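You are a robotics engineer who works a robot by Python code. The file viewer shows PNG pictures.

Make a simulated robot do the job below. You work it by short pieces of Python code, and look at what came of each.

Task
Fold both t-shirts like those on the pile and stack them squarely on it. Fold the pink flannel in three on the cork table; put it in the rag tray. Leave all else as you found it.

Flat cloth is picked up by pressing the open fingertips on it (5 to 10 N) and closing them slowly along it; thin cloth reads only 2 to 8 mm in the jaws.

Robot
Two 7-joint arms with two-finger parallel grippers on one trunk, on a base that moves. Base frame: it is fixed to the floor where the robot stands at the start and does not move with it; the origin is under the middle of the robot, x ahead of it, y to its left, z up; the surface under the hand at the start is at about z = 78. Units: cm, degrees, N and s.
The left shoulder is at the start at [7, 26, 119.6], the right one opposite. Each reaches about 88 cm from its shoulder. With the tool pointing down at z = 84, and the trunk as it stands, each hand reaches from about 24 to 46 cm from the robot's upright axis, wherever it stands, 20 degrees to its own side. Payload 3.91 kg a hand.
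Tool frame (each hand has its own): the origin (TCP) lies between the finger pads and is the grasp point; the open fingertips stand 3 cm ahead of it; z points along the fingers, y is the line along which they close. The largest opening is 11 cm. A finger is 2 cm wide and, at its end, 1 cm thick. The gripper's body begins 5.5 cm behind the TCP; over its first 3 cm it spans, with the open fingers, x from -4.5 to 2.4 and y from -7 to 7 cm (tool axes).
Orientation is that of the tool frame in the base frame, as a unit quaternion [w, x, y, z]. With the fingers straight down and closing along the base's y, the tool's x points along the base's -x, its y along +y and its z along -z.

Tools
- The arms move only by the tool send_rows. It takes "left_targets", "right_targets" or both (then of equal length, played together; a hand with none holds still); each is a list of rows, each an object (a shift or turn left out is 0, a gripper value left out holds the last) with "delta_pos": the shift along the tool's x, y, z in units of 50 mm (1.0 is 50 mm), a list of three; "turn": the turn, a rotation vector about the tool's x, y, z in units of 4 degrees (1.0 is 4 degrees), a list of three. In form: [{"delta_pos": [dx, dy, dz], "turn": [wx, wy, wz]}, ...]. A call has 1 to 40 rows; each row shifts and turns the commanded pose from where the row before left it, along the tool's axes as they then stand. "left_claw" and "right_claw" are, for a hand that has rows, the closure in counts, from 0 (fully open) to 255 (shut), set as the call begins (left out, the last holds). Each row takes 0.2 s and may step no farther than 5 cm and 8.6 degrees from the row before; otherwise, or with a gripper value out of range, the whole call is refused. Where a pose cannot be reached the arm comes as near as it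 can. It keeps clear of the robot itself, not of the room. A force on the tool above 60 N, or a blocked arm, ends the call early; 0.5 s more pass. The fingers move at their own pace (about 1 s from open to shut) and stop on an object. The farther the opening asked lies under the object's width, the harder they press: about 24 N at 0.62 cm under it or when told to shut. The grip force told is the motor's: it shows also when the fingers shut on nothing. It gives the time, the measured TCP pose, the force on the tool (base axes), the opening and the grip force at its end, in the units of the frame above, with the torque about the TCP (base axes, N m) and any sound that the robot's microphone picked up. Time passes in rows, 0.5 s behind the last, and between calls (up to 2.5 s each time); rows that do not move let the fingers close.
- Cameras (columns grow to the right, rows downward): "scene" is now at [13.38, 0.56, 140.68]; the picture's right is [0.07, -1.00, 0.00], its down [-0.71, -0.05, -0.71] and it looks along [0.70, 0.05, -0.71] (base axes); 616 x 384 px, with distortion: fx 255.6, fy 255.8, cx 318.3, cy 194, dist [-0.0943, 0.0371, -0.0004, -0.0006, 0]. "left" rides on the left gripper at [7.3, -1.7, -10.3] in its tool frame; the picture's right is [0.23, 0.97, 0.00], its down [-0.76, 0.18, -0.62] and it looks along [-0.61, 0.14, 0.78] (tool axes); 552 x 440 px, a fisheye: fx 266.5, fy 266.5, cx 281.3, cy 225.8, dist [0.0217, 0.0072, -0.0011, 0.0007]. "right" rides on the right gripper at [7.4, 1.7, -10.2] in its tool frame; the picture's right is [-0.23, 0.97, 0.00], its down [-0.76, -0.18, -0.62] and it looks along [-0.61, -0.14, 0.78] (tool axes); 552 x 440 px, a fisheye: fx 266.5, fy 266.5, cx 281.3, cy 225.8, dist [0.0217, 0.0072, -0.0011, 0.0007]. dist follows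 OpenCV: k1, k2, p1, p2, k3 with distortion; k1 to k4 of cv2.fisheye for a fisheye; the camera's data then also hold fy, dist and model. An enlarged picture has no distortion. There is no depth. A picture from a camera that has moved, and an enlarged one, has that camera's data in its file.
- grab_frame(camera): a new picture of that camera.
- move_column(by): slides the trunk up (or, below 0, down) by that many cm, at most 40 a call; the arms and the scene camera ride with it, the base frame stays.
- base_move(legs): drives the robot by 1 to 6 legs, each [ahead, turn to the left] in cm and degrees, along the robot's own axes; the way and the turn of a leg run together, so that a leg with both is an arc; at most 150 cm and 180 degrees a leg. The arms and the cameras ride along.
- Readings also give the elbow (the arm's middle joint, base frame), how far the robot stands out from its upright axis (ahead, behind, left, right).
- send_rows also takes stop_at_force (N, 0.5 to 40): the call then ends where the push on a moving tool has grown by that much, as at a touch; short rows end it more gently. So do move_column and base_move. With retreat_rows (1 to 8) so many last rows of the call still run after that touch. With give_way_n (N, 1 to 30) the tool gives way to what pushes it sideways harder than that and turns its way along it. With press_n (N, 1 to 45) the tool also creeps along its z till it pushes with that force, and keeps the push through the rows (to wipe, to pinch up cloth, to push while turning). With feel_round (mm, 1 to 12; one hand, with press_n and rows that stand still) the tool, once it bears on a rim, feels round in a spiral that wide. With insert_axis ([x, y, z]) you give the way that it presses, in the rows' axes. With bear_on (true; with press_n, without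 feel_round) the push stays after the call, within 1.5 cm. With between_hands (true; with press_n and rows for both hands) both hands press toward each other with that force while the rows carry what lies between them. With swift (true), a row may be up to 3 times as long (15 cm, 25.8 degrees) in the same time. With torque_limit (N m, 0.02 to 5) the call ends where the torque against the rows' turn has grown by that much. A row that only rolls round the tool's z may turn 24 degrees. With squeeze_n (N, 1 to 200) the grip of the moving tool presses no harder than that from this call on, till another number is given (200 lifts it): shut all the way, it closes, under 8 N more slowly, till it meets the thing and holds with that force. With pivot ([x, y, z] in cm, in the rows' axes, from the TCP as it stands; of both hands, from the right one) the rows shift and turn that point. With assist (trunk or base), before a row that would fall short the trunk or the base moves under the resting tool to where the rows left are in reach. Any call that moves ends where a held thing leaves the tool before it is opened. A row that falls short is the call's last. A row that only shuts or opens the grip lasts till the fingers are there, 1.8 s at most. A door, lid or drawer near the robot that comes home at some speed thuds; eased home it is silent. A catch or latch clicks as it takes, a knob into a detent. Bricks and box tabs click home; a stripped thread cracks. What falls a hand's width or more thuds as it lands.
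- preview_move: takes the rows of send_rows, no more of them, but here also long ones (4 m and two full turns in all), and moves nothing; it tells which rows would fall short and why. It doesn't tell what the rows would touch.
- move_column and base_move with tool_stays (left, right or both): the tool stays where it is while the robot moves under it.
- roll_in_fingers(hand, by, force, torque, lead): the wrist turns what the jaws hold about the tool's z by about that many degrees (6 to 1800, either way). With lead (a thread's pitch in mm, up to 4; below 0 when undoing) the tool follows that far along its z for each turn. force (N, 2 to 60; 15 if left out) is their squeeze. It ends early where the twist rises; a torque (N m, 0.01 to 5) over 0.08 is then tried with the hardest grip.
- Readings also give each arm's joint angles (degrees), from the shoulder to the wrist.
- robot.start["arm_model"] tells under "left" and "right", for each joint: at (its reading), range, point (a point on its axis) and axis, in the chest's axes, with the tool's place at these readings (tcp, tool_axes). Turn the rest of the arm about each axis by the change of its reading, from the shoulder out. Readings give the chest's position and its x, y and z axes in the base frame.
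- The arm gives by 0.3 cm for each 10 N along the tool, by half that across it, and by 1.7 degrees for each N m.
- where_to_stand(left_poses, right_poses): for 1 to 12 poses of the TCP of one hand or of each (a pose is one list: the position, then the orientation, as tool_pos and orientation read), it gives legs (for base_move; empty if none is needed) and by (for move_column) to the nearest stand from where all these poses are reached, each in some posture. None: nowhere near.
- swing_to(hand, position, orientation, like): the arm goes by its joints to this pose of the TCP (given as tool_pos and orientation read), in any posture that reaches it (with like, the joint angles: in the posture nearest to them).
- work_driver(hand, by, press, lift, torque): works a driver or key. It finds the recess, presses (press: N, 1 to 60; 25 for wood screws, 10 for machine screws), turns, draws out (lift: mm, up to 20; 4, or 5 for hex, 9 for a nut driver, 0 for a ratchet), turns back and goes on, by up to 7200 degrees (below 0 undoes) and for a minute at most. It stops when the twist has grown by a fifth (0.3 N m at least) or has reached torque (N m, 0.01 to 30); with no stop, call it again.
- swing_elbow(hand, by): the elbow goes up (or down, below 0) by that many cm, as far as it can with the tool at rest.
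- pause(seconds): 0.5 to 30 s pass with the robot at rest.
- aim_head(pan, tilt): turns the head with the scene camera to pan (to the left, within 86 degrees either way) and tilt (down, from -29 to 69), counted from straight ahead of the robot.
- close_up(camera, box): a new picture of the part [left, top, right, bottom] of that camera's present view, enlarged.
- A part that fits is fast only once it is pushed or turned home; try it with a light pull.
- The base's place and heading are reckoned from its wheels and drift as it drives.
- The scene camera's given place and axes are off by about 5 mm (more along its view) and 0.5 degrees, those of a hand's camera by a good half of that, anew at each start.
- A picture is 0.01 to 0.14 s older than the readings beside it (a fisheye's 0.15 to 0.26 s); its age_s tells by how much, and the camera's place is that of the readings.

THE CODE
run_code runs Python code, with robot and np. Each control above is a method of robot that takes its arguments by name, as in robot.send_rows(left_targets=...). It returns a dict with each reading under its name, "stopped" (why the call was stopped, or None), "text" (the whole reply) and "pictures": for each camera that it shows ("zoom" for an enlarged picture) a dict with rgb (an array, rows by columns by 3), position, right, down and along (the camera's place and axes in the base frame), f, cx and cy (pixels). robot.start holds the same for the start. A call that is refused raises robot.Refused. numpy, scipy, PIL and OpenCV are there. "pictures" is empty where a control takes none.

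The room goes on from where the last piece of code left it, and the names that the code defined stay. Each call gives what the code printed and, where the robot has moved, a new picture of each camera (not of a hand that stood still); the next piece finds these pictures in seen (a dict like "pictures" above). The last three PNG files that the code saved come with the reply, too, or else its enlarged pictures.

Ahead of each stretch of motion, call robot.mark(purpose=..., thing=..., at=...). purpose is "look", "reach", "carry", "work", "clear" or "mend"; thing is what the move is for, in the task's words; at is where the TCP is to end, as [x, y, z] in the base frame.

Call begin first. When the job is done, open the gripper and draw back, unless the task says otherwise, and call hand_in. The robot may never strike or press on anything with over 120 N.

Request:
begin()

```text
The code runs in /workdir/runs/start0.
clock: 0.0
left_tool_pos: [50.76, 30.96, 129.94]
left_orientation: [0.0, 0.001, 1.0, 0.001]
left_contact_force: [0.0, 0.0, 0.0]
left_torque: [0.0, 0.0, 0.0]
left_finger_gap: 11.01
left_gripper_force: 0.0
left_joint angles: [153.2, 17.2, -144.6, 79.4, -83.6, 61.3, 124.8]
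left_elbow: [25.8, 35.5, 151.2]
right_tool_pos: [28.85, -13.15, 129.42]
right_orientation: [0.0, 0.001, 1.0, 0.001]
right_contact_force: [0.0, 0.0, 0.0]
right_torque: [0.0, 0.0, 0.0]
right_finger_gap: 11.01
right_gripper_force: 0.0
right_joint angles: [148.3, 23.6, -80.5, 121.6, -83.7, 62.3, -163.0]
right_elbow: [25.4, -38.3, 150.4]
trunk travel left (down, up): [-70.6, 23.4]
robot x, y, heading: [-0.27, -0.13, -0.3]
stands out: [56.0, 28.0, 44.0, 45.0]
chest position: [0.02, -0.0, 119.61]
chest axes: [[1.0, 0.0, -0.0001], [0.0, 1.0, 0.0], [0.0001, 0.0, 1.0]]
head pan, tilt: [3.8, 45.1]
at 0 s; pictures: scene, right, left
```

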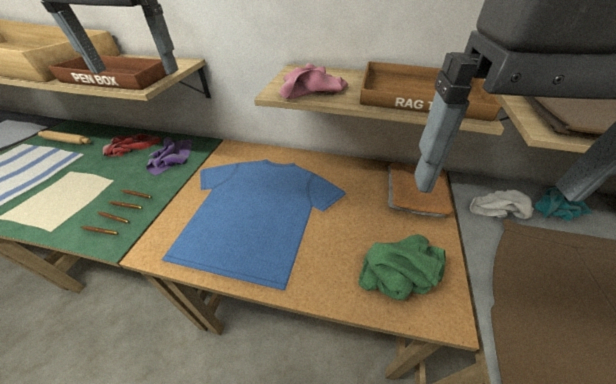

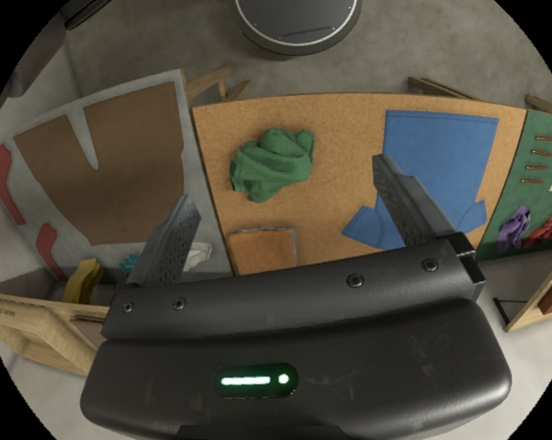

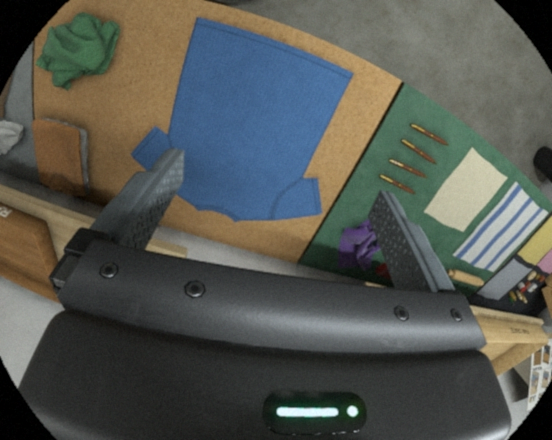

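```python
import json, os
from PIL import Image
print(robot.start.keys())
for k,v in robot.start['pictures'].items():
    print(k,{a:(b if a!='rgb' else b.shape) for a,b in v.items()})
print(robot.start['arm_model'])
r=robot.close_up('scene',[360,140,480,240]); Image.fromarray(r['pictures']['zoom']['rgb']).save('a.png')
print({a:(b if a!='rgb' else b.shape) for a,b in r['pictures']['zoom'].items()})
r=robot.close_up('scene',[240,40,520,150]); Image.fromarray(r['pictures']['zoom']['rgb']).save('b.png')
r=robot.close_up('scene',[140,140,360,300]); Image.fromarray(r['pictures']['zoom']['rgb']).save('c.png')
print(os.listdir('.'))
```

```text
dict_keys(['stopped', 'text', 'clock', 'left_tool_pos', 'left_orientation', 'left_contact_force', 'left_torque', 'left_finger_gap', 'left_gripper_force', 'left_joint angles', 'left_elbow', 'right_tool_pos', 'right_orientation', 'right_contact_force', 'right_torque', 'right_finger_gap', 'right_gripper_force', 'right_joint angles', 'right_elbow', 'trunk travel left (down, up)', 'robot x, y, heading', 'stands out', 'chest position', 'chest axes', 'head pan, tilt', 'pictures', 'arm_model'])
scene {'position': array([ 13.38,   0.56, 140.68]), 'right': array([ 0.0659, -0.9978,  0.    ]), 'down': array([-0.7073, -0.0467, -0.7054]), 'along': array([ 0.7039,  0.0464, -0.7088]), 'f': 255.6, 'cx': 318.3, 'cy': 194.0, 'fy': 255.8, 'dist': array([-0.0943,  0.0371, -0.0004, -0.0006,  0.    ]), 'model': 'radial', 'age_s': 0.031, 'rgb': (384, 616, 3)}
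right {'position': array([ 21.54, -11.56, 139.74]), 'right': array([0.2291, 0.9734, 0.0019]), 'down': array([ 0.7608, -0.1803,  0.6233]), 'along': array([ 0.6071, -0.1413, -0.7819]), 'f': 266.5, 'cx': 281.3, 'cy': 225.8, 'fy': 266.5, 'dist': array([ 0.0217,  0.0072, -0.0011,  0.0007]), 'model': 'fisheye', 'age_s': 0.196, 'rgb': (440, 552, 3)}
left {'position': array([ 43.38,  29.16, 140.17]), 'right': array([-0.226 ,  0.9741,  0.0016]), 'down': array([0.7612, 0.1756, 0.6242]), 'along': array([ 0.6079,  0.1423, -0.7812]), 'f': 266.5, 'cx': 281.3, 'cy': 225.8, 'fy': 266.5, 'dist': array([ 0.0217,  0.0072, -0.0011,  0.0007]), 'model': 'fisheye', 'age_s': 0.233, 'rgb': (440, 552, 3)}
{'left': {'at': [153.19, 17.19, -144.61, 79.38, -83.63, 61.28, 124.84], 'range': [[-66.0, 170.0], [-23.0, 147.0], [-147.0, 147.0], [2.0, 144.0], [-84.0, 84.0], [-115.0, 115.0], [-172.0, 172.0]], 'point': [[6.98, 18.77, 0.01], [6.98, 26.01, 0.01], [11.87, 29.37, 9.69], [25.78, 35.48, 31.61], [46.83, 25.34, 33.07], [50.73, 30.92, 29.36], [50.73, 30.93, 23.86]], 'axis': [[0.0, -1.0, 0.0], [-0.8925, 0.0, 0.451], [-0.4308, -0.2955, -0.8527], [0.4082, 0.7788, -0.4762], [-0.2752, -0.3924, -0.8777], [-0.8198, 0.5726, 0.001], [-0.0001, -0.0018, 1.0]], 'slides': [False, False, False, False, False, False, False], 'tcp': [50.73, 30.96, 10.36], 'tool_axes': [[-1.0, 0.0017, 0.0], [0.0017, 1.0, 0.0018], [0.0001, 0.0018, -1.0]]}, 'right': {'at': [148.3, 23.56, -80.51, 121.61, -83.67, 62.3, -162.97], 'range': [[-66.0, 170.0], [-23.0, 147.0], [-147.0, 147.0], [2.0, 144.0], [-84.0, 84.0], [-115.0, 115.0], [-172.0, 172.0]], 'point': [[6.98, -18.78, 0.01], [6.98, -26.02, 0.01], [12.45, -30.56, 8.86], [25.41, -38.34, 30.83], [22.26, -15.2, 32.43], [28.82, -13.2, 28.83], [28.82, -13.19, 23.33]], 'axis': [[0.0, -1.0, 0.0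], [0.8509, 0.0, -0.5254], [0.4816, -0.3998, 0.7799], [-0.8738, -0.1512, 0.4621], [0.4451, 0.1335, 0.8855], [-0.2907, 0.9568, 0.0019], [-0.0004, 0.0019, -1.0]], 'slides': [False, False, False, False, False, False, False], 'tcp': [28.81, -13.16, 9.83], 'tool_axes': [[-1.0, 0.0023, 0.0004], [0.0023, 1.0, 0.0019], [-0.0004, 0.0019, -1.0]]}}
Traceback (most recent call last):
  File "code1", line 8, in <module>
    r=robot.close_up('scene',[360,140,480,240]); Image.fromarray(r['pictures']['zoom']['rgb']).save('a.png')
TypeError: Robot.__getattr__.<locals>.call() takes 0 positional arguments but 2 were given
at 0 s; pictures: none, as the robot has not moved
```

```python
def zoom(cam,box,name):
    r=robot.close_up(camera=cam,box=box); p=r['pictures']['zoom']; Image.fromarray(p['rgb']).save(name); return p
za=zoom('scene',[360,140,480,240],'a.png')
print({a:(b if a!='rgb' else b.shape) for a,b in za.items()})
zb=zoom('scene',[240,40,520,150],'b.png')
zc=zoom('scene',[140,140,360,300],'c.png')
print(os.listdir('.'))
```

```text
{'position': array([ 13.38,   0.56, 140.68]), 'right': array([ 0.0659, -0.9978,  0.    ]), 'down': array([-0.7073, -0.0467, -0.7054]), 'along': array([ 0.7039,  0.0464, -0.7088]), 'f': 948.1, 'cx': -81.5, 'cy': 207.6, 'age_s': 0.031, 'rgb': (385, 616, 3)}
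['now.json', '.link', '.new', 'a.png', '.mark', 'c.png', '.shown', 'printed.txt', 'pics', 'b.png']
at 0 s; pictures: a.png, b.png, c.png
```

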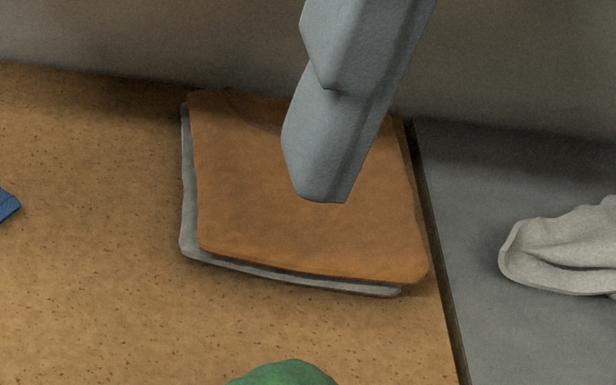

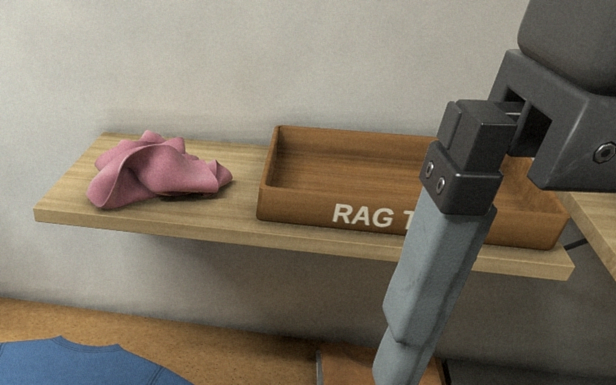

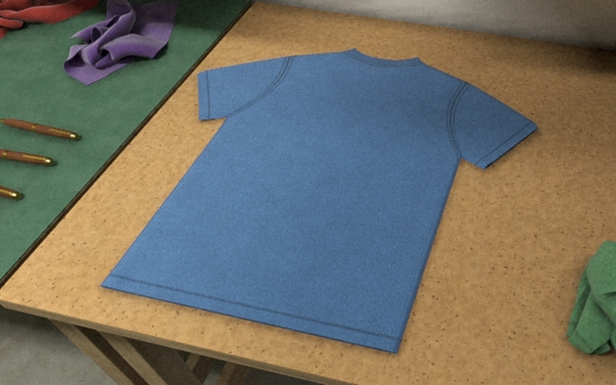

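```python
import cv2
from PIL import ImageDraw
from scipy.spatial.transform import Rotation as Rot
def proj(cam,P):
    P=np.asarray(P,float); sh=P.shape[:-1]; P=P.reshape(-1,3)-cam['position']
    X=np.stack([P@cam['right'],P@cam['down'],P@cam['along']],1)
    f=cam['f']; fy=cam.get('fy',f); m=cam.get('model'); d=cam.get('dist')
    if m=='fisheye':
        r=np.hypot(X[:,0],X[:,1])+1e-9; th=np.arctan2(r,X[:,2])
        td=th*(1+d[0]*th**2+d[1]*th**4+d[2]*th**6+d[3]*th**8)
        x=X[:,0]/r*td; y=X[:,1]/r*td
    else:
        z=np.where(X[:,2]>1e-3,X[:,2],1e-3); x=X[:,0]/z; y=X[:,1]/z
        if m=='radial':
            r2=np.minimum(x*x+y*y,4); k=1+d[0]*r2+d[1]*r2**2+d[4]*r2**3
            x,y=x*k+2*d[2]*x*y+d[3]*(r2+2*x*x), y*k+d[2]*(r2+2*y*y)+2*d[3]*x*y
    return np.stack([f*x+cam['cx'],fy*y+cam['cy']],1).reshape(sh+(2,))
def ray(cam,uv):
    f=cam['f']; fy=cam.get('fy',f); m=cam.get('model')
    K=np.array([[f,0,cam['cx']],[0,fy,cam['cy']],[0,0,1.]])
    p=np.array(uv,float).reshape(1,1,2)
    if m=='fisheye':
        x=(uv[0]-cam['cx'])/f; y=(uv[1]-cam['cy'])/fy; td=np.hypot(x,y)+1e-9; th=td; d=cam['dist']
        for _ in range(20): th=td/(1+d[0]*th**2+d[1]*th**4+d[2]*th**6+d[3]*th**8)
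        v=np.array([x/td*np.sin(th),y/td*np.sin(th),np.cos(th)])
    elif m=='radial':
        q=cv2.undistortPointsIter(p,K,np.array(cam['dist']),None,None,(3,50,1e-9))[0,0]; v=np.array([q[0],q[1],1])
    else: v=np.array([(uv[0]-cam['cx'])/f,(uv[1]-cam['cy'])/fy,1])
    w=v[0]*cam['right']+v[1]*cam['down']+v[2]*cam['along']; return w/np.linalg.norm(w)
def onz(cam,uv,z):
    w=ray(cam,uv); return cam['position']+w*(z-cam['position'][2])/w[2]
def tri(*obs):
    A=np.zeros((3,3)); b=np.zeros(3)
    for c,uv in obs:
        w=ray(c,uv); M=np.eye(3)-np.outer(w,w); A+=M; b+=M@c['position']
    P=np.linalg.solve(A,b)
    return P,[round(float(np.linalg.norm(np.cross(P-c['position'],ray(c,uv)))),2) for c,uv in obs]
def ortho_raw(cam,xr,yr,z,s):
    xs=np.arange(xr[1],xr[0],-1/s); ys=np.arange(yr[1],yr[0],-1/s)
    Y,X=np.meshgrid(ys,xs); uv=proj(cam,np.stack([X,Y,np.full_like(X,z)],-1)).astype(np.float32)
    return cv2.remap(cam['rgb'],uv[...,0],uv[...,1],cv2.INTER_CUBIC)
def grid(im,xr,yr,s,step=10,name=None):
    I=Image.fromarray(im); d=ImageDraw.Draw(I,'RGBA')
    for x in range(int(np.ceil(xr[0]/step)*step),int(xr[1])+1,step):
        v=(xr[1]-x)*s; d.line([(0,v),(I.width,v)],fill=(255,255,255,70)); d.text((2,v-11),f'x{x}',fill=(255,255,0,255))
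    for y in range(int(np.ceil(yr[0]/step)*step),int(yr[1])+1,step):
        u=(yr[1]-y)*s; d.line([(u,0),(u,I.height)],fill=(255,255,255,70)); d.text((u+2,2),f'y{y}',fill=(255,255,0,255))
    if name: I.save(name)
    return I
def ortho(cam,xr,yr,z=78,s=8,name=None,step=10):
    return grid(ortho_raw(cam,xr,yr,z,s),xr,yr,s,step,name)
S0=robot.start['pictures']
for n,k in zip('abc',['scene','right','left']):
    ortho(S0[k],(20,115),(-55,80),78,8,n+'.png')
```

```text
at 0 s; pictures: a.png, b.png, c.png
```

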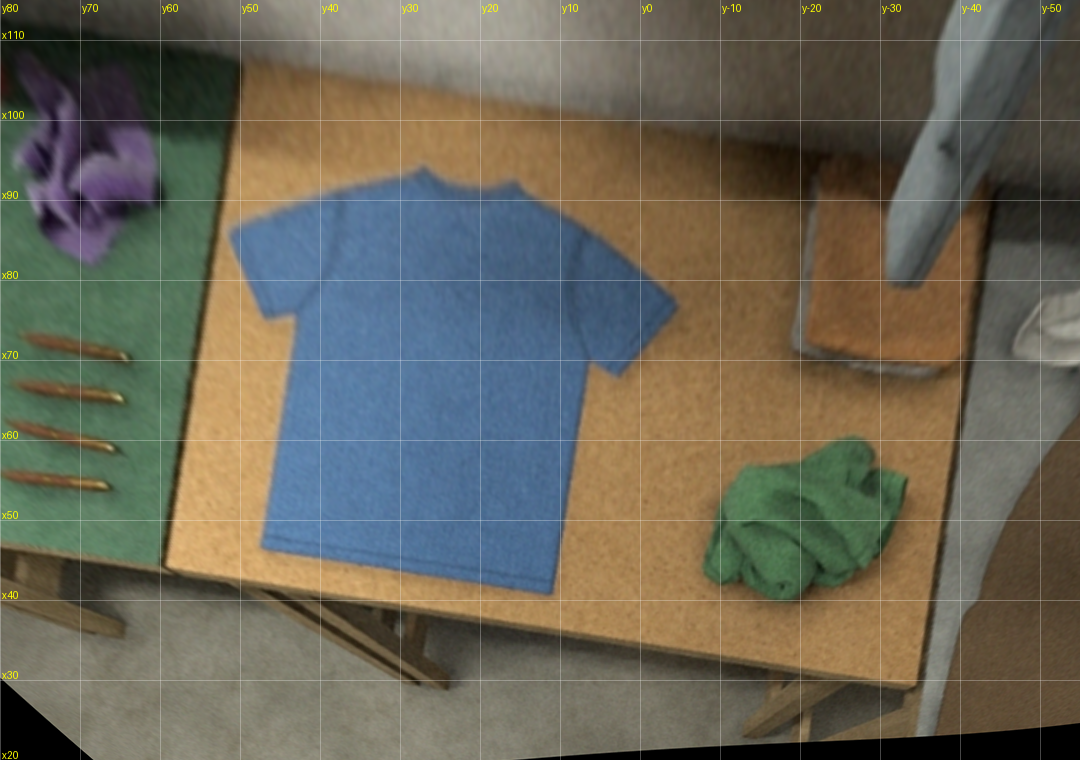

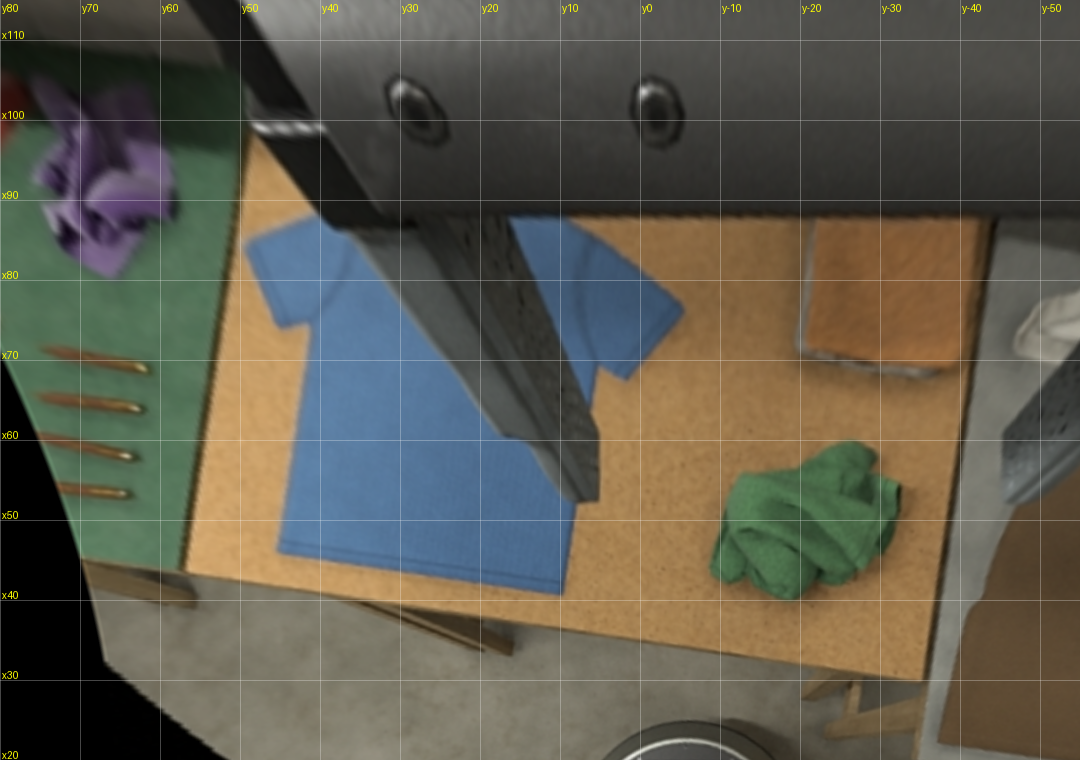

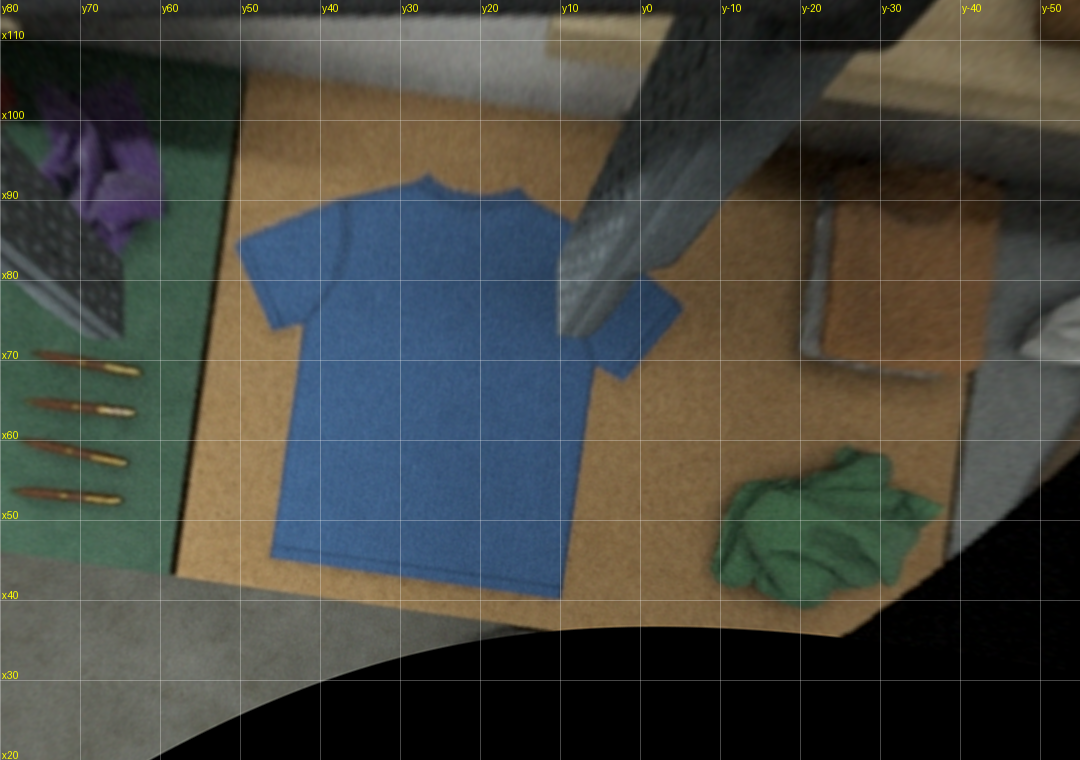

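```python
p1=zoom('left',[20,105,115,205],'a.png')
p2=zoom('right',[215,215,310,285],'b.png')
p3=zoom('right',[220,115,325,210],'c.png')
```

```text
at 0 s; pictures: a.png, b.png, c.png
```

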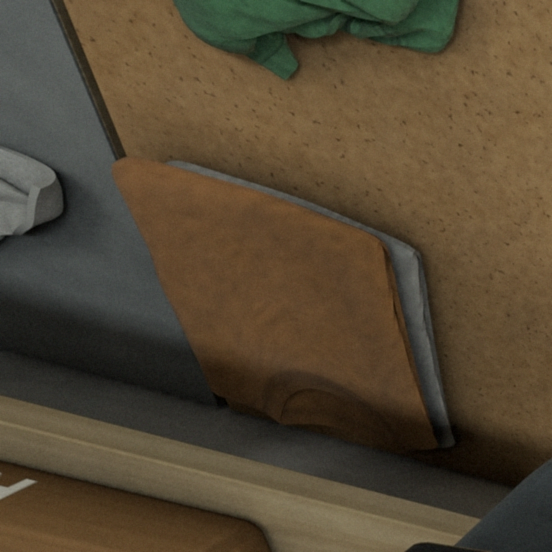

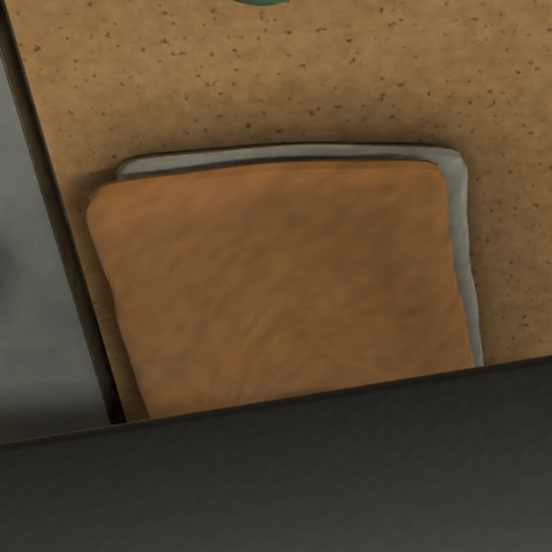

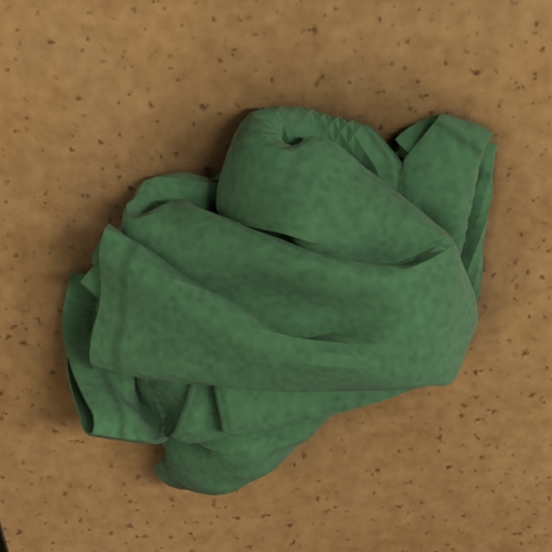

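```python
p4=zoom('scene',[235,145,315,195],'a.png')
p5=zoom('left',[180,180,290,235],'b.png')
p6=zoom('scene',[380,155,465,225],'c.png')
```

```text
at 0 s; pictures: a.png, b.png, c.png
```

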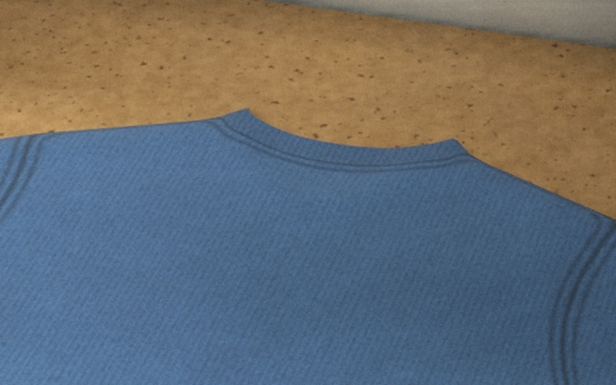

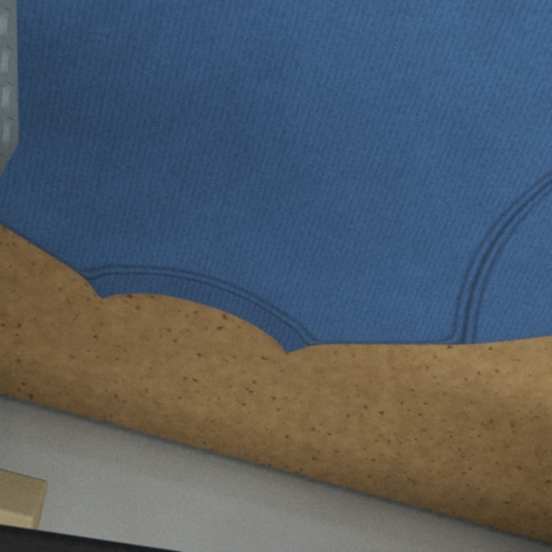

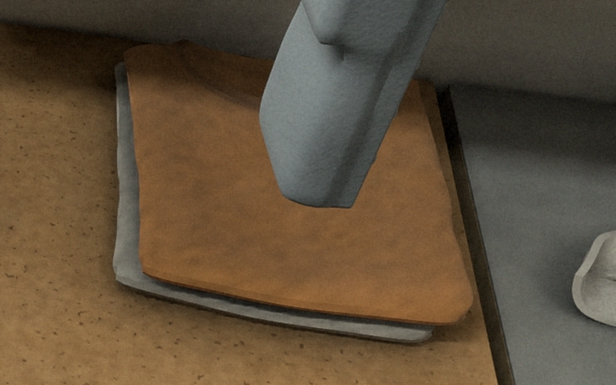

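```python
q1=zoom('left',[0,160,210,330],'a.png')
q2=zoom('scene',[245,55,365,125],'b.png')
q3=zoom('right',[0,220,180,400],'c.png')
```

```text
at 0 s; pictures: a.png, b.png, c.png
```

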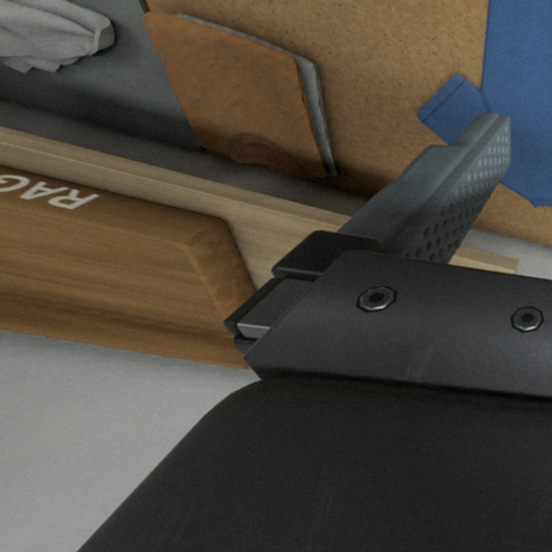

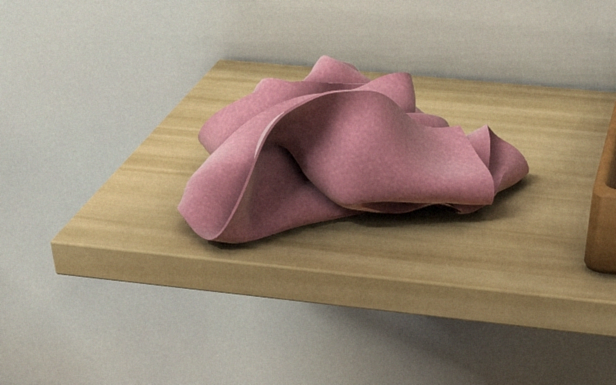

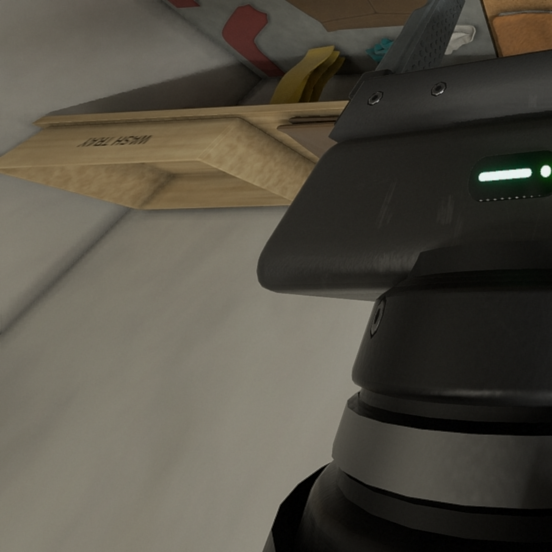

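```python
print('shelf FL bottom',tri((q1,(518,259)),(q2,(56,273))))
print('tray FL top',tri((q1,(188,243)),(zb,(261,185))))
print('tray FL bottom',tri((q1,(225,220)),(zb,(258,218))))
# shirt corners from orthos -> pixel -> triangulate
def back(cam,x,y,z=78): return tuple(proj(cam,[x,y,z]))
def o2(u,v): return (115-v/8, 80-u/8)
pts={'hemL':[(261,547),(278,551),(271,556)],'hemR':[(552,594),(563,595),(561,598)],'slLt':[(229,232),(245,245),(236,244)],
'slLb':[(266,319),(281,328),(273,330)],'slRt':[(678,305),(684,310),(682,306)],'slRb':[(620,376),(627,380),(623,380)],'tFL':[(166,567),(185,571),(177,575)],'pitL':[(297,316),(311,324),(304,322)],'pitR':[(589,361),(598,365),(594,366)]}
for k,v in pts.items():
    obs=[(S0[c],back(S0[c],*o2(*p))) for c,p in zip(['scene','right','left'],v)]
    print(k,np.round(tri(*obs)[0],1),tri(*obs)[1],np.round(tri(*obs[1:])[0],1))
```

```text
shelf FL bottom (array([ 74.08666887,  20.99358785, 110.75849491]), [0.13, 0.13])
tray FL top (array([ 73.05408719,  -5.65291939, 116.17966555]), [0.2, 0.2])
tray FL bottom (array([ 73.34790958,  -5.84523386, 112.3818481 ]), [0.06, 0.06])
hemL [45.9 45.9 78.6] [0.83, 0.92, 0.38] [45.9 46.  77.5]
hemR [40.4 10.2 78.5] [0.75, 0.66, 0.19] [40.4  9.7 78. ]
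slLt [84.9 50.4 78. ] [0.84, 0.74, 0.36] [85.8 51.  76.4]
slLb [74.1 45.7 78.2] [0.79, 0.75, 0.43] [74.7 46.1 76.8]
slRt [76.7 -5.2 77.9] [0.45, 0.41, 0.14] [76.9 -5.5 77.4]
slRb [67.7  2.1 78. ] [0.49, 0.43, 0.15] [67.8  1.8 77.4]
tFL [43.4 57.6 78.6] [0.85, 0.9, 0.31] [43.5 57.9 77.4]
pitL [75.  42.1 77.9] [0.74, 0.64, 0.16] [75.5 42.2 76.7]
pitR [69.4  5.8 78.1] [0.61, 0.55, 0.18] [69.6  5.5 77.4]
at 0 s; pictures: none, as the robot has not moved
```

```python
from scipy.optimize import least_squares
np.set_printoptions(precision=2,suppress=True,linewidth=160)
TH=np.radians(-8.6)
U=np.array([np.cos(TH),np.sin(TH),0]); V=np.array([-np.sin(TH),np.cos(TH),0]); Z=np.array([0,0,1.])
O=np.array([34.9,0,0])-0*V   # point on the table's front edge
O=O+V*((np.array([0,0,0])-O)@V)
def W(u,v,z): return O+u*U+v*V+z*Z
def T(P): P=np.asarray(P,float)-O; return np.stack([P@U,P@V,P[...,2]],-1)
print('O',O,'robot',T([0,0,0]))
for n,p in dict(hemL=[45.9,46,78],hemR=[40.4,10,78],slLt=[84.9,50.4,78],slLb=[74.1,45.7,78],slRt=[76.7,-5.2,78],slRb=[67.7,2.1,78],tFL=[43.4,57.8,78],tFR=[29.7,-35,78],tBL=[106,49.5,78],tBR=[92,-44,78],shelf=[74.1,21,110.8],tray=[73.1,-5.7,116.2]).items(): print(n,T(p))
sc=S0['scene']
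for n,uv,z in [('shelf FL',(255,99),112.5),('shelf BL',(280,65),112.5),('shelf FR',(503,128),112.5),('Lshelf FR',(148,95),112.5),('Lshelf BR',(204,60),112.5),('Rshelf FL',(522,136),112.5)]:
    print(n,T(onz(sc,uv,z)))
for n,uv in [('FL',(261,185)),('BL',(274,126)),('FR',(566,222))]: print('tray',n,T(onz(zb,uv,116.2)))
AM=robot.start['arm_model']
def fk(h,q,full=False):
    m=AM[h]; R=np.eye(3); t=np.zeros(3); pts=[]; axs=[]
    for i in range(7):
        a=np.array(m['axis'][i]); a=a/np.linalg.norm(a); p=np.array(m['point'][i])
        pts.append(R@p+t); axs.append(R@a)
        Ri=Rot.from_rotvec(a*np.radians(q[i]-m['at'][i])).as_matrix()
        t=t+R@(p-Ri@p); R=R@Ri
    P=R@np.array(m['tcp'])+t; Rt=R@np.array(m['tool_axes']).T
    return (P,Rt,np.array(pts),np.array(axs)) if full else (P,Rt)
for h in ['left','right']:
    P,Rt,pts,axs=fk(h,[0]*7,True); print(h,P);print(Rt);print(np.c_[pts,axs])
```

```text
O [34.12 -5.16  0.  ] robot [-34.51   0.     0.  ]
hemL [ 4.   52.35 78.  ]
hemR [ 3.94 15.93 78.  ]
slLt [41.9  62.53 78.  ]
slLb [31.93 56.27 78.  ]
slRt [42.11  6.33 78.  ]
slRb [32.12 12.2  78.  ]
tFL [-0.24 63.64 78.  ]
tFR [  0.09 -30.17  78.  ]
tBL [62.9  64.79 78.  ]
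tBR [ 63.04 -29.75  78.  ]
shelf [ 35.62  31.84 110.8 ]
tray [ 38.62   5.3  116.2 ]
shelf FL [ 35.77  31.52 112.5 ]
shelf BL [ 61.55  33.58 112.5 ]
shelf FR [ 35.12 -27.26 112.5 ]
Lshelf FR [ 33.22  62.02 112.5 ]
Lshelf BR [ 62.41  62.15 112.5 ]
Rshelf FL [ 32.57 -30.47 112.5 ]
tray FL [ 39.04   5.29 116.2 ]
tray BL [ 59.2    5.42 116.2 ]
tray FR [ 36.58 -25.27 116.2 ]
left [  6.99  26.02 -87.79]
[[-1.  0.  0.]
 [ 0.  1. -0.]
 [-0. -0. -1.]]
[[  6.98  18.77   0.01   0.    -1.     0.  ]
 [  6.98  26.01   0.01   1.     0.     0.  ]
 [  6.98  26.01 -11.34  -0.     0.     1.  ]
 [ 10.09  26.01 -37.83  -0.    -1.     0.  ]
 [  7.    26.01 -61.04   1.    -0.     0.  ]
 [  6.99  26.01 -68.79  -0.    -1.     0.  ]
 [  6.99  26.01 -74.29  -0.     0.     1.  ]]
right [  6.99 -26.02 -87.78]
[[-1.  0.  0.]
 [ 0.  1. -0.]
 [-0. -0. -1.]]
[[  6.98 -18.78   0.01   0.    -1.     0.  ]
 [  6.98 -26.02   0.01  -1.     0.    -0.  ]
 [  6.98 -26.02 -11.34   0.    -0.    -1.  ]
 [ 10.09 -26.03 -37.83  -0.    -1.     0.  ]
 [  6.99 -26.02 -61.03  -1.    -0.    -0.  ]
 [  6.99 -26.02 -68.77  -0.    -1.     0.  ]
 [  6.99 -26.02 -74.27   0.    -0.    -1.  ]]
at 0 s; pictures: none, as the robot has not moved
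```

```python
def quat(R): q=Rot.from_matrix(R).as_quat(); return [float(q[3]),float(q[0]),float(q[1]),float(q[2])]
def mat(q): return Rot.from_quat([q[1],q[2],q[3],q[0]]).as_matrix()
RD=np.array([[-1.,0,0],[0,1,0],[0,0,-1]])
def ori(yaw=0,tilt=0,roll=0,table=True):
    # yaw about vertical (table frame), tilt: fingers swing forward (about tool y), roll: about tool z
    return Rot.from_euler('z',yaw+(np.degrees(TH) if table else 0),degrees=True).as_matrix()@Rot.from_euler('y',-tilt,degrees=True).as_matrix()@RD@Rot.from_euler('z',roll,degrees=True).as_matrix()
print(ori(0,30,table=False))
for x in [40,50,60,70,80]:
  for tilt in [0,30,50]:
    r=robot.where_to_stand(left_poses=[[x,26,81]+quat(ori(0,tilt,table=False))])
    print(x,tilt,{k:v for k,v in r.items() if k in('legs','by')}, r['text'][:150] if x==40 and tilt==0 else '')
def row_to(P0,R0,P1,R1):
    return {'delta_pos':[float(a) for a in R0.T@(P1-P0)/5],'turn':[float(a) for a in np.degrees(Rot.from_matrix(R0.T@R1).as_rotvec())/4]}
st=robot.start
P0=np.array(st['left_tool_pos']);R0=mat(st['left_orientation'])
for x in [45,55,65]:
    r=robot.preview_move(left_targets=[row_to(P0,R0,np.array([x,30,82.]),ori(0,0,table=False))]); print(x,r['text']); print(r.keys())
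```

```text
[[-0.87  0.    0.5 ]
 [ 0.    1.    0.  ]
 [-0.5   0.   -0.87]]
40 0 {'legs': [], 'by': 0.0} legs: []
by: 0.0
40 30 {'legs': [], 'by': 0.0} 
40 50 {'legs': [], 'by': 0.0} 
50 0 {'legs': [], 'by': 0.0} 
50 30 {'legs': [], 'by': 0.0} 
50 50 {'legs': [], 'by': 0.0} 
60 0 {'legs': [], 'by': -10.0} 
60 30 {'legs': [], 'by': 0.0} 
60 50 {'legs': [], 'by': 0.0} 
70 0 {'legs': [[15.0, 0.0]], 'by': 0.0} 
70 30 {'legs': [], 'by': -10.0} 
70 50 {'legs': [], 'by': 0.0} 
80 0 {'legs': [[22.5, 0.0]], 'by': 0.0} 
80 30 {'legs': [[15.0, 0.0]], 'by': 0.0} 
80 50 {'legs': [[7.5, 0.0]], 'by': -10.0} 
45 every row is in reach
dict_keys(['stopped', 'text', 'every row is in reach', 'pictures'])
55 every row is in reach
dict_keys(['stopped', 'text', 'every row is in reach', 'pictures'])
65 every row is in reach
dict_keys(['stopped', 'text', 'every row is in reach', 'pictures'])
at 0 s; pictures: scene
```

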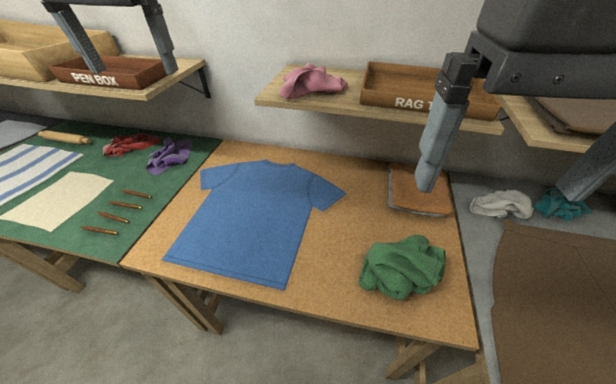

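```python
import time
for n,uv in [('L foot cork',(218,333)),('R foot cork',(392,376)),('green foot',(78,291))]: print(n,T(onz(sc,uv,0)))
rc=S0['right']
for n,uv in [('L foot',(409,80)),('R foot',(232,67)),('R foot2',(247,82)),('base front',(300,56))]: print(n,T(onz(rc,uv,0)),T(onz(rc,uv,25)))
print('grey corner',T(onz(rc,(181,69),78)))
a=zoom('right',[160,0,400,130],'a.png')
b=zoom('scene',[340,270,560,384],'b.png')
c=zoom('scene',[90,230,290,360],'c.png')
```

```text
L foot cork [ 5.45 61.4   0.  ]
R foot cork [  5.64 -26.83   0.  ]
green foot [  6.39 153.33   0.  ]
L foot [ 6.84 58.36  0.  ] [ 3.56 46.45 25.  ]
R foot [ -2.78 -33.16   0.  ] [ -4.33 -28.7   25.  ]
R foot2 [  6.   -26.66   0.  ] [  2.87 -23.36  25.  ]
base front [-4.98  0.67  0.  ] [-6.15 -0.92 25.  ]
grey corner [ -9.28 -30.93  78.  ]
at 0 s; pictures: a.png, b.png, c.png
```

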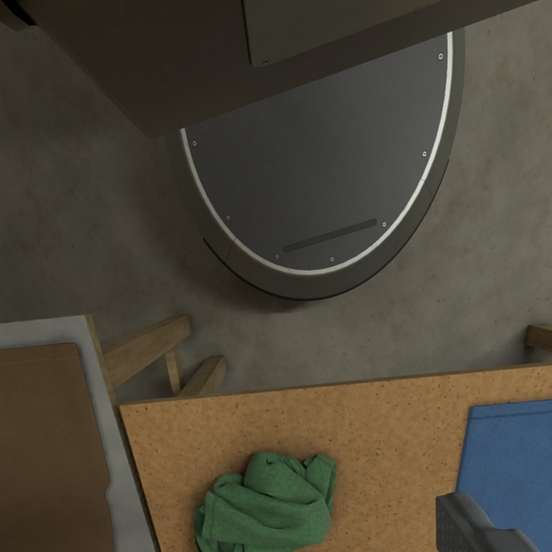

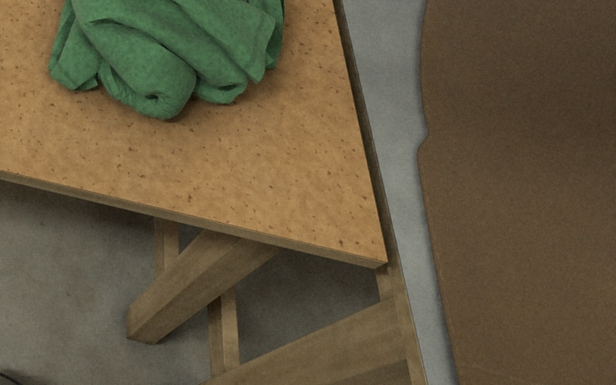

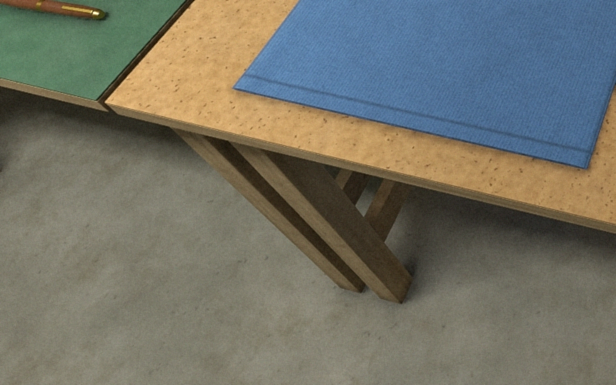

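```python
def tview_raw(cam,ur,vr,z,s):
    us=np.arange(ur[1],ur[0],-1/s); vs=np.arange(vr[1],vr[0],-1/s)
    Vv,Uu=np.meshgrid(vs,us); P=O+Uu[...,None]*U+Vv[...,None]*V+z*Z
    uv=proj(cam,P).astype(np.float32)
    return cv2.remap(cam['rgb'],uv[...,0],uv[...,1],cv2.INTER_CUBIC)
def tview(cam,ur,vr,z=78,s=10,name=None,step=10,gain=1):
    im=np.clip(tview_raw(cam,ur,vr,z,s).astype(float)*gain,0,255).astype(np.uint8)
    I=Image.fromarray(im); d=ImageDraw.Draw(I,'RGBA')
    for x in range(int(np.ceil(ur[0]/step)*step),int(ur[1])+1,step):
        v=(ur[1]-x)*s; d.line([(0,v),(I.width,v)],fill=(255,255,255,60)); d.text((2,v-11),f'u{x}',fill=(255,255,0,255))
    for y in range(int(np.ceil(vr[0]/step)*step),int(vr[1])+1,step):
        u=(vr[1]-y)*s; d.line([(u,0),(u,I.height)],fill=(255,255,255,60)); d.text((u+2,2),f'v{y}',fill=(255,255,0,255))
    if name: I.save(name)
    return I
tview(a,(-50,20),(-45,45),27,8,'a.png',gain=1.5)
# pile corners
for n,o in dict(NL=[(p1,(383,238)),(p2,(441,164)),(p6,(142,271))],NR=[(p1,(116,161)),(p2,(88,199)),(p6,(472,316))],FL=[(p1,(438,448)),(p6,(125,50))],gNL=[(p1,(419,252)),(p2,(463,153)),(p6,(114,275))],gFL=[(p1,(453,442)),(p6,(117,65))]).items():
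    P,e=tri(*o); print(n,T(P),e)
I1=tview(p1,(30,68),(-36,-2),81,14,step=5,gain=1.6); I2=tview(p6,(30,68),(-36,-2),81,14,step=5,gain=1.6); I3=tview(p2,(30,68),(-36,-2),81,14,step=5,gain=1.6)
def hcat(ims,name):
    Wd=sum(i.width for i in ims); H=max(i.height for i in ims); o=Image.new('RGB',(Wd,H)); x=0
    for i in ims: o.paste(i,(x,0)); x+=i.width
    o.save(name)
hcat([I1,I2,I3],'b.png')
```

```text
NL [37.18 -9.22 81.05] [0.06, 0.15, 0.12]
NR [ 38.2  -27.81  80.87] [0.25, 0.16, 0.32]
FL [58.78 -7.84 80.88] [0.18, 0.18]
gNL [38.49 -8.02 78.9 ] [0.04, 0.14, 0.17]
gFL [59.03 -7.56 79.17] [0.08, 0.08]
at 0 s; pictures: a.png, b.png
```

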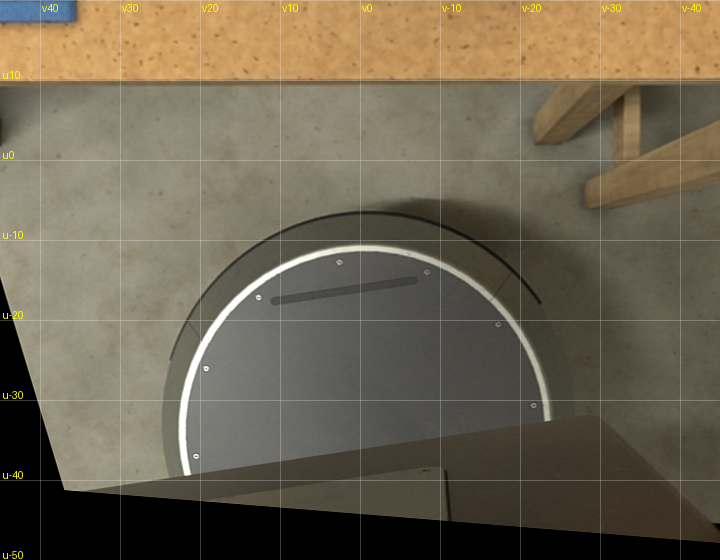

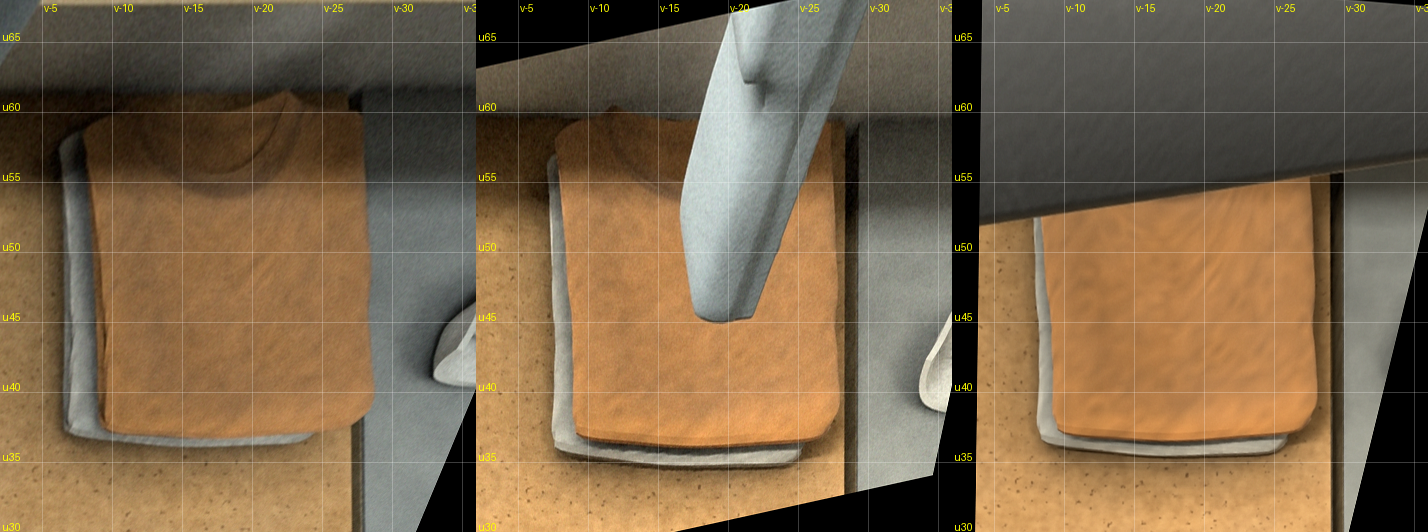

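```python
from scipy.spatial.transform import Slerp
def Rz(a): return Rot.from_euler('z',a,degrees=True).as_matrix()
def Ry(a): return Rot.from_euler('y',a,degrees=True).as_matrix()
def Rx(a): return Rot.from_euler('x',a,degrees=True).as_matrix()
def RT(): return np.stack([U,V,Z],1)
def tor(yaw=0,tilt=0,lean=0,roll=0):
    # table-frame orientation. tilt: fingers swing forward; lean: fingers swing to the left (+v) ; yaw about vertical; roll about tool z
    return Rz(yaw)@Rx(lean)@Ry(-tilt)@RD@Rz(roll)
def ik(h,P,R,q0,qref=None,w=0.02):
    lo=np.array(AM[h]['range'])[:,0]+2; hi=np.array(AM[h]['range'])[:,1]-2
    qref=np.array(q0 if qref is None else qref,float); q=np.clip(np.array(q0,float),lo,hi)
    for it in range(80):
        p,r,pts,axs=fk(h,q,True)
        e=np.r_[P-p,20*Rot.from_matrix(R@r.T).as_rotvec()]
        J=np.r_[np.cross(axs,p-pts).T,20*axs.T]
        free=np.ones(7,bool)
        for _ in range(3):
            Jf=J*free; Ji=Jf.T@np.linalg.inv(Jf@Jf.T+1.0*np.eye(6))
            dq=Ji@e+((np.eye(7)-Ji@Jf)@(np.radians(qref-q)*free))*(0.3 if it<50 else 0)
            bad=((q<=lo+1e-6)&(dq<0))|((q>=hi-1e-6)&(dq>0))
            if not (bad&free).any(): break
            free&=~bad
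        dq=np.degrees(dq*free); dq*=min(1,15/(np.abs(dq).max()+1e-9)); q=np.clip(q+dq,lo,hi)
        if it>50 and np.linalg.norm(e)<0.01: break
    p,r=fk(h,q); return q,np.linalg.norm(np.r_[P-p,20*Rot.from_matrix(R@r.T).as_rotvec()])
SHELVES=[((35.5,63),(-27.5,32),(110.6,112.6)),((33,63),(62,150),(110.6,122)),((32.5,63),(-150,-30.4),(110.6,118)),((62.5,80),(-200,200),(0,300)),((37,60),(-26,5.5),(112,116.4))]
def boxd(p,b):
    lo=np.array([x[0] for x in b]); hi=np.array([x[1] for x in b]); return np.linalg.norm(np.maximum(0,np.maximum(lo-p,p-hi)),axis=-1)
def spheres(h,q,stand):
    # stand=(u,v,heading,chest z) ; returns centres (table frame) and radii
    P,R,pts,axs=fk(h,q,True); S=[]
    for a,b,r in [(pts[1],pts[3],5.5),(pts[3],pts[4],5),(pts[4],pts[5],4.5),(pts[5],P-R[:,2]*12,4.5)]:
        for t in np.linspace(0,1,7): S.append(np.r_[a+(b-a)*t,r])
    for y in (-5,0,5): S.append(np.r_[P+R@[-1,y,-8],3.5])
    S.append(np.r_[P+R@[7.3,0,-11],2.8]); S.append(np.r_[P+R@[0,0,-2],1.5])
    S=np.array(S); C=S[:,:3]@Rz(stand[2]).T+[stand[0],stand[1],stand[3]]
    return C,S[:,3]
def clear(h,q,stand,boxes=None):
    C,r=spheres(h,q,stand); return min((boxd(C,b)-r).min() for b in (boxes or SHELVES))
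def armgap(ql,qr,stand):
    A,ra=spheres('left',ql,stand); B,rb=spheres('right',qr,stand)
    return (np.linalg.norm(A[:,None]-B[None],axis=-1)-ra[:,None]-rb[None]).min()
def ikT(h,p,R,stand,q0,qref=None):
    M=Rz(stand[2]).T; return ik(h,M@(np.array(p,float)-[stand[0],stand[1],stand[3]]),M@R,q0,qref)
QN={'left':np.array([30,45,-30,80,-30,-90,0.]),'right':np.array([30,45,-30,80,-30,-90,0.])}
for h,s in (('left',1),('right',-1)):
    for q in ([30,45,-30,80,0,-90,0],[30,45,30,80,0,-90,0]):
        print(h,q,fk(h,q,True)[2][[3,5]].round(0).tolist())
print('black thing',T(onz(S0['left'],(546,163),0)),T(onz(S0['left'],(546,163),30)))
zoom('left',[452,110,552,210],'a.png');
```

```text
left [30, 45, -30, 80, 0, -90, 0] [[23.0, 52.0, -23.0], [54.0, 47.0, -24.0]]
left [30, 45, 30, 80, 0, -90, 0] [[22.0, 54.0, -21.0], [42.0, 70.0, -4.0]]
right [30, 45, -30, 80, 0, -90, 0] [[23.0, -52.0, -23.0], [54.0, -47.0, -24.0]]
right [30, 45, 30, 80, 0, -90, 0] [[22.0, -54.0, -21.0], [42.0, -70.0, -4.0]]
black thing [-27.97 247.95   0.  ] [-21.12 202.45  30.  ]
at 0 s; pictures: a.png
```

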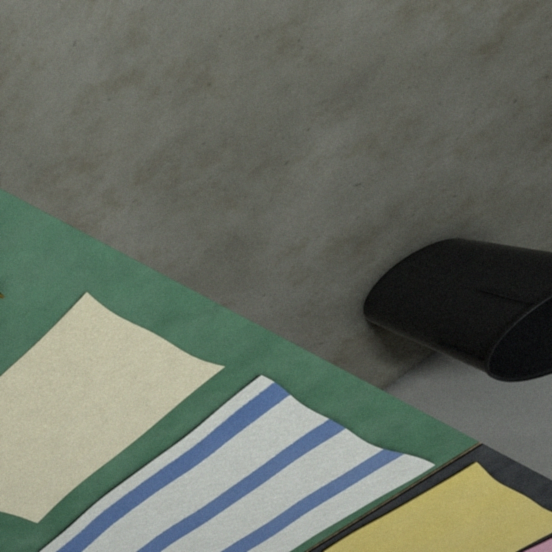

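```python
def arc(u,vf,r,side,hmax,n=7,z0=80.8,zend=1.5):
    out=[]
    for a in np.linspace(0,np.pi,n):
        out.append(np.array([u,vf+side*r*np.cos(a),z0+hmax*np.sin(a)+zend*a/np.pi]))
    return out
def simfold(stand,side,verbose=False):
    far='left' if side>0 else 'right'; near='right' if side>0 else 'left'
    vf=34.2+side*9.4
    A=arc(40,vf,17,side,10); B=arc(5.5,vf,7.5,side,5)
    qf=QN[far].copy(); qn=QN[near].copy(); res=[]
    for i,(a,b) in enumerate(zip(A,B)):
        t=i/6
        qf,ef=ikT(far,a,tor(yaw=side*(10-35*t),tilt=35,lean=side*20*t),stand,qf,QN[far])
        qn,en=ikT(near,b,tor(yaw=side*15*(1-t),tilt=10,lean=side*30*t),stand,qn,QN[near])
        ql,qr=(qf,qn) if side>0 else (qn,qf)
        res.append([ef,en,clear(far,qf,stand),armgap(ql,qr,stand)])
        if verbose: print(qf.round(0),qn.round(0),np.round(res[-1],1))
    res=np.array(res); return res[:,0].max(),res[:,1].max(),res[:,2].min(),res[:,3].min()
for stand in [(-28,34,0,119.6),(-28,34,0,110),(-24,34,0,110),(-28,28,0,110),(-24,34,0,119.6)]:
    print(stand,np.round(simfold(stand,1),1),np.round(simfold(stand,-1),1))
simfold((-26,34,0,112),1,True);simfold((-26,34,0,112),-1,True)
```

```text
(-28, 34, 0, 119.6) [0.  1.5 4.3 0.1] [0.  1.6 3.1 0.4]
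(-28, 34, 0, 110) [ 0.   6.4  4.3 -0.2] [0.  6.5 3.1 0.6]
(-24, 34, 0, 110) [ 0.   6.8  4.3 -0.4] [ 0.   6.9  3.1 -0.1]
(-28, 28, 0, 110) [ 0.   5.6  4.3 -2.4] [0.  7.4 3.1 3.2]
(-24, 34, 0, 119.6) [0.  2.  4.3 0.5] [0.  2.  3.1 0.8]
[ 30.   6.  -8.  96.  -6. -92.  22.] [  18.  -21.  -63.  103.   -2. -113.   51.] [ 0.   4.3 10.6 -0.1]
[  35.    4.   -9.  100.   -6. -100.   16.] [  15.  -21.  -59.  109.   -4. -113.   52.] [ 0.   4.9  6.7 -0.1]
[  40.    1.  -16.  100.   -6. -105.   17.] [   8.  -21.  -51.  118.  -10. -113.   52.] [0.  5.5 8.6 1.3]
[  45.   -3.  -26.   95.   -8. -106.   22.] [   1.  -21.  -44.  127.  -14. -113.   48.] [0.  5.6 8.3 2.9]
[  48.   -8.  -35.   86.  -10. -102.   27.] [  -5.  -21.  -38.  134.  -14. -113.   42.] [0.  4.9 4.3 4.4]
[ 50. -11. -44.  77.  -9. -94.  29.] [  -9.  -21.  -33.  138.   -9. -113.   35.] [0.  3.5 6.8 5.1]
[ 49. -10. -51.  71.  -8. -86.  27.] [  46.    9.  -98.  139.   82. -113.   40.] [ 0.   0.4 11.2  4.7]
[ 30.   6.  -8.  96.  -6. -92.  23.] [  14.  -21.  -59.  104.  -11. -113.   55.] [ 0.   4.5 11.   0.7]
[  35.    4.  -10.   99.   -6. -100.   16.] [  12.  -21.  -55.  111.  -11. -113.   55.] [0.  5.1 6.5 0.7]
[  40.    1.  -17.   99.   -6. -105.   17.] [   7.  -20.  -51.  120.  -11. -113.   52.] [0.  5.7 3.8 2. ]
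[  45.   -3.  -26.   95.   -8. -106.   22.] [   4.  -17.  -48.  128.   -7. -113.   48.] [0.  5.7 3.1 3.5]
[  49.   -8.  -35.   86.  -10. -102.   27.] [  61.    1. -112.  140.   82. -113.   53.] [0.  4.1 4.3 6. ]
[ 50. -11. -44.  76.  -9. -94.  29.] [  56.    6. -108.  142.   82. -113.   50.] [0.  2.1 9.4 5.7]
[ 50. -11. -51.  70.  -7. -86.  28.] [  46.    9.  -98.  140.   82. -113.   40.] [ 0.   0.4 14.   4.8]
at 0 s; pictures: none, as the robot has not moved
```

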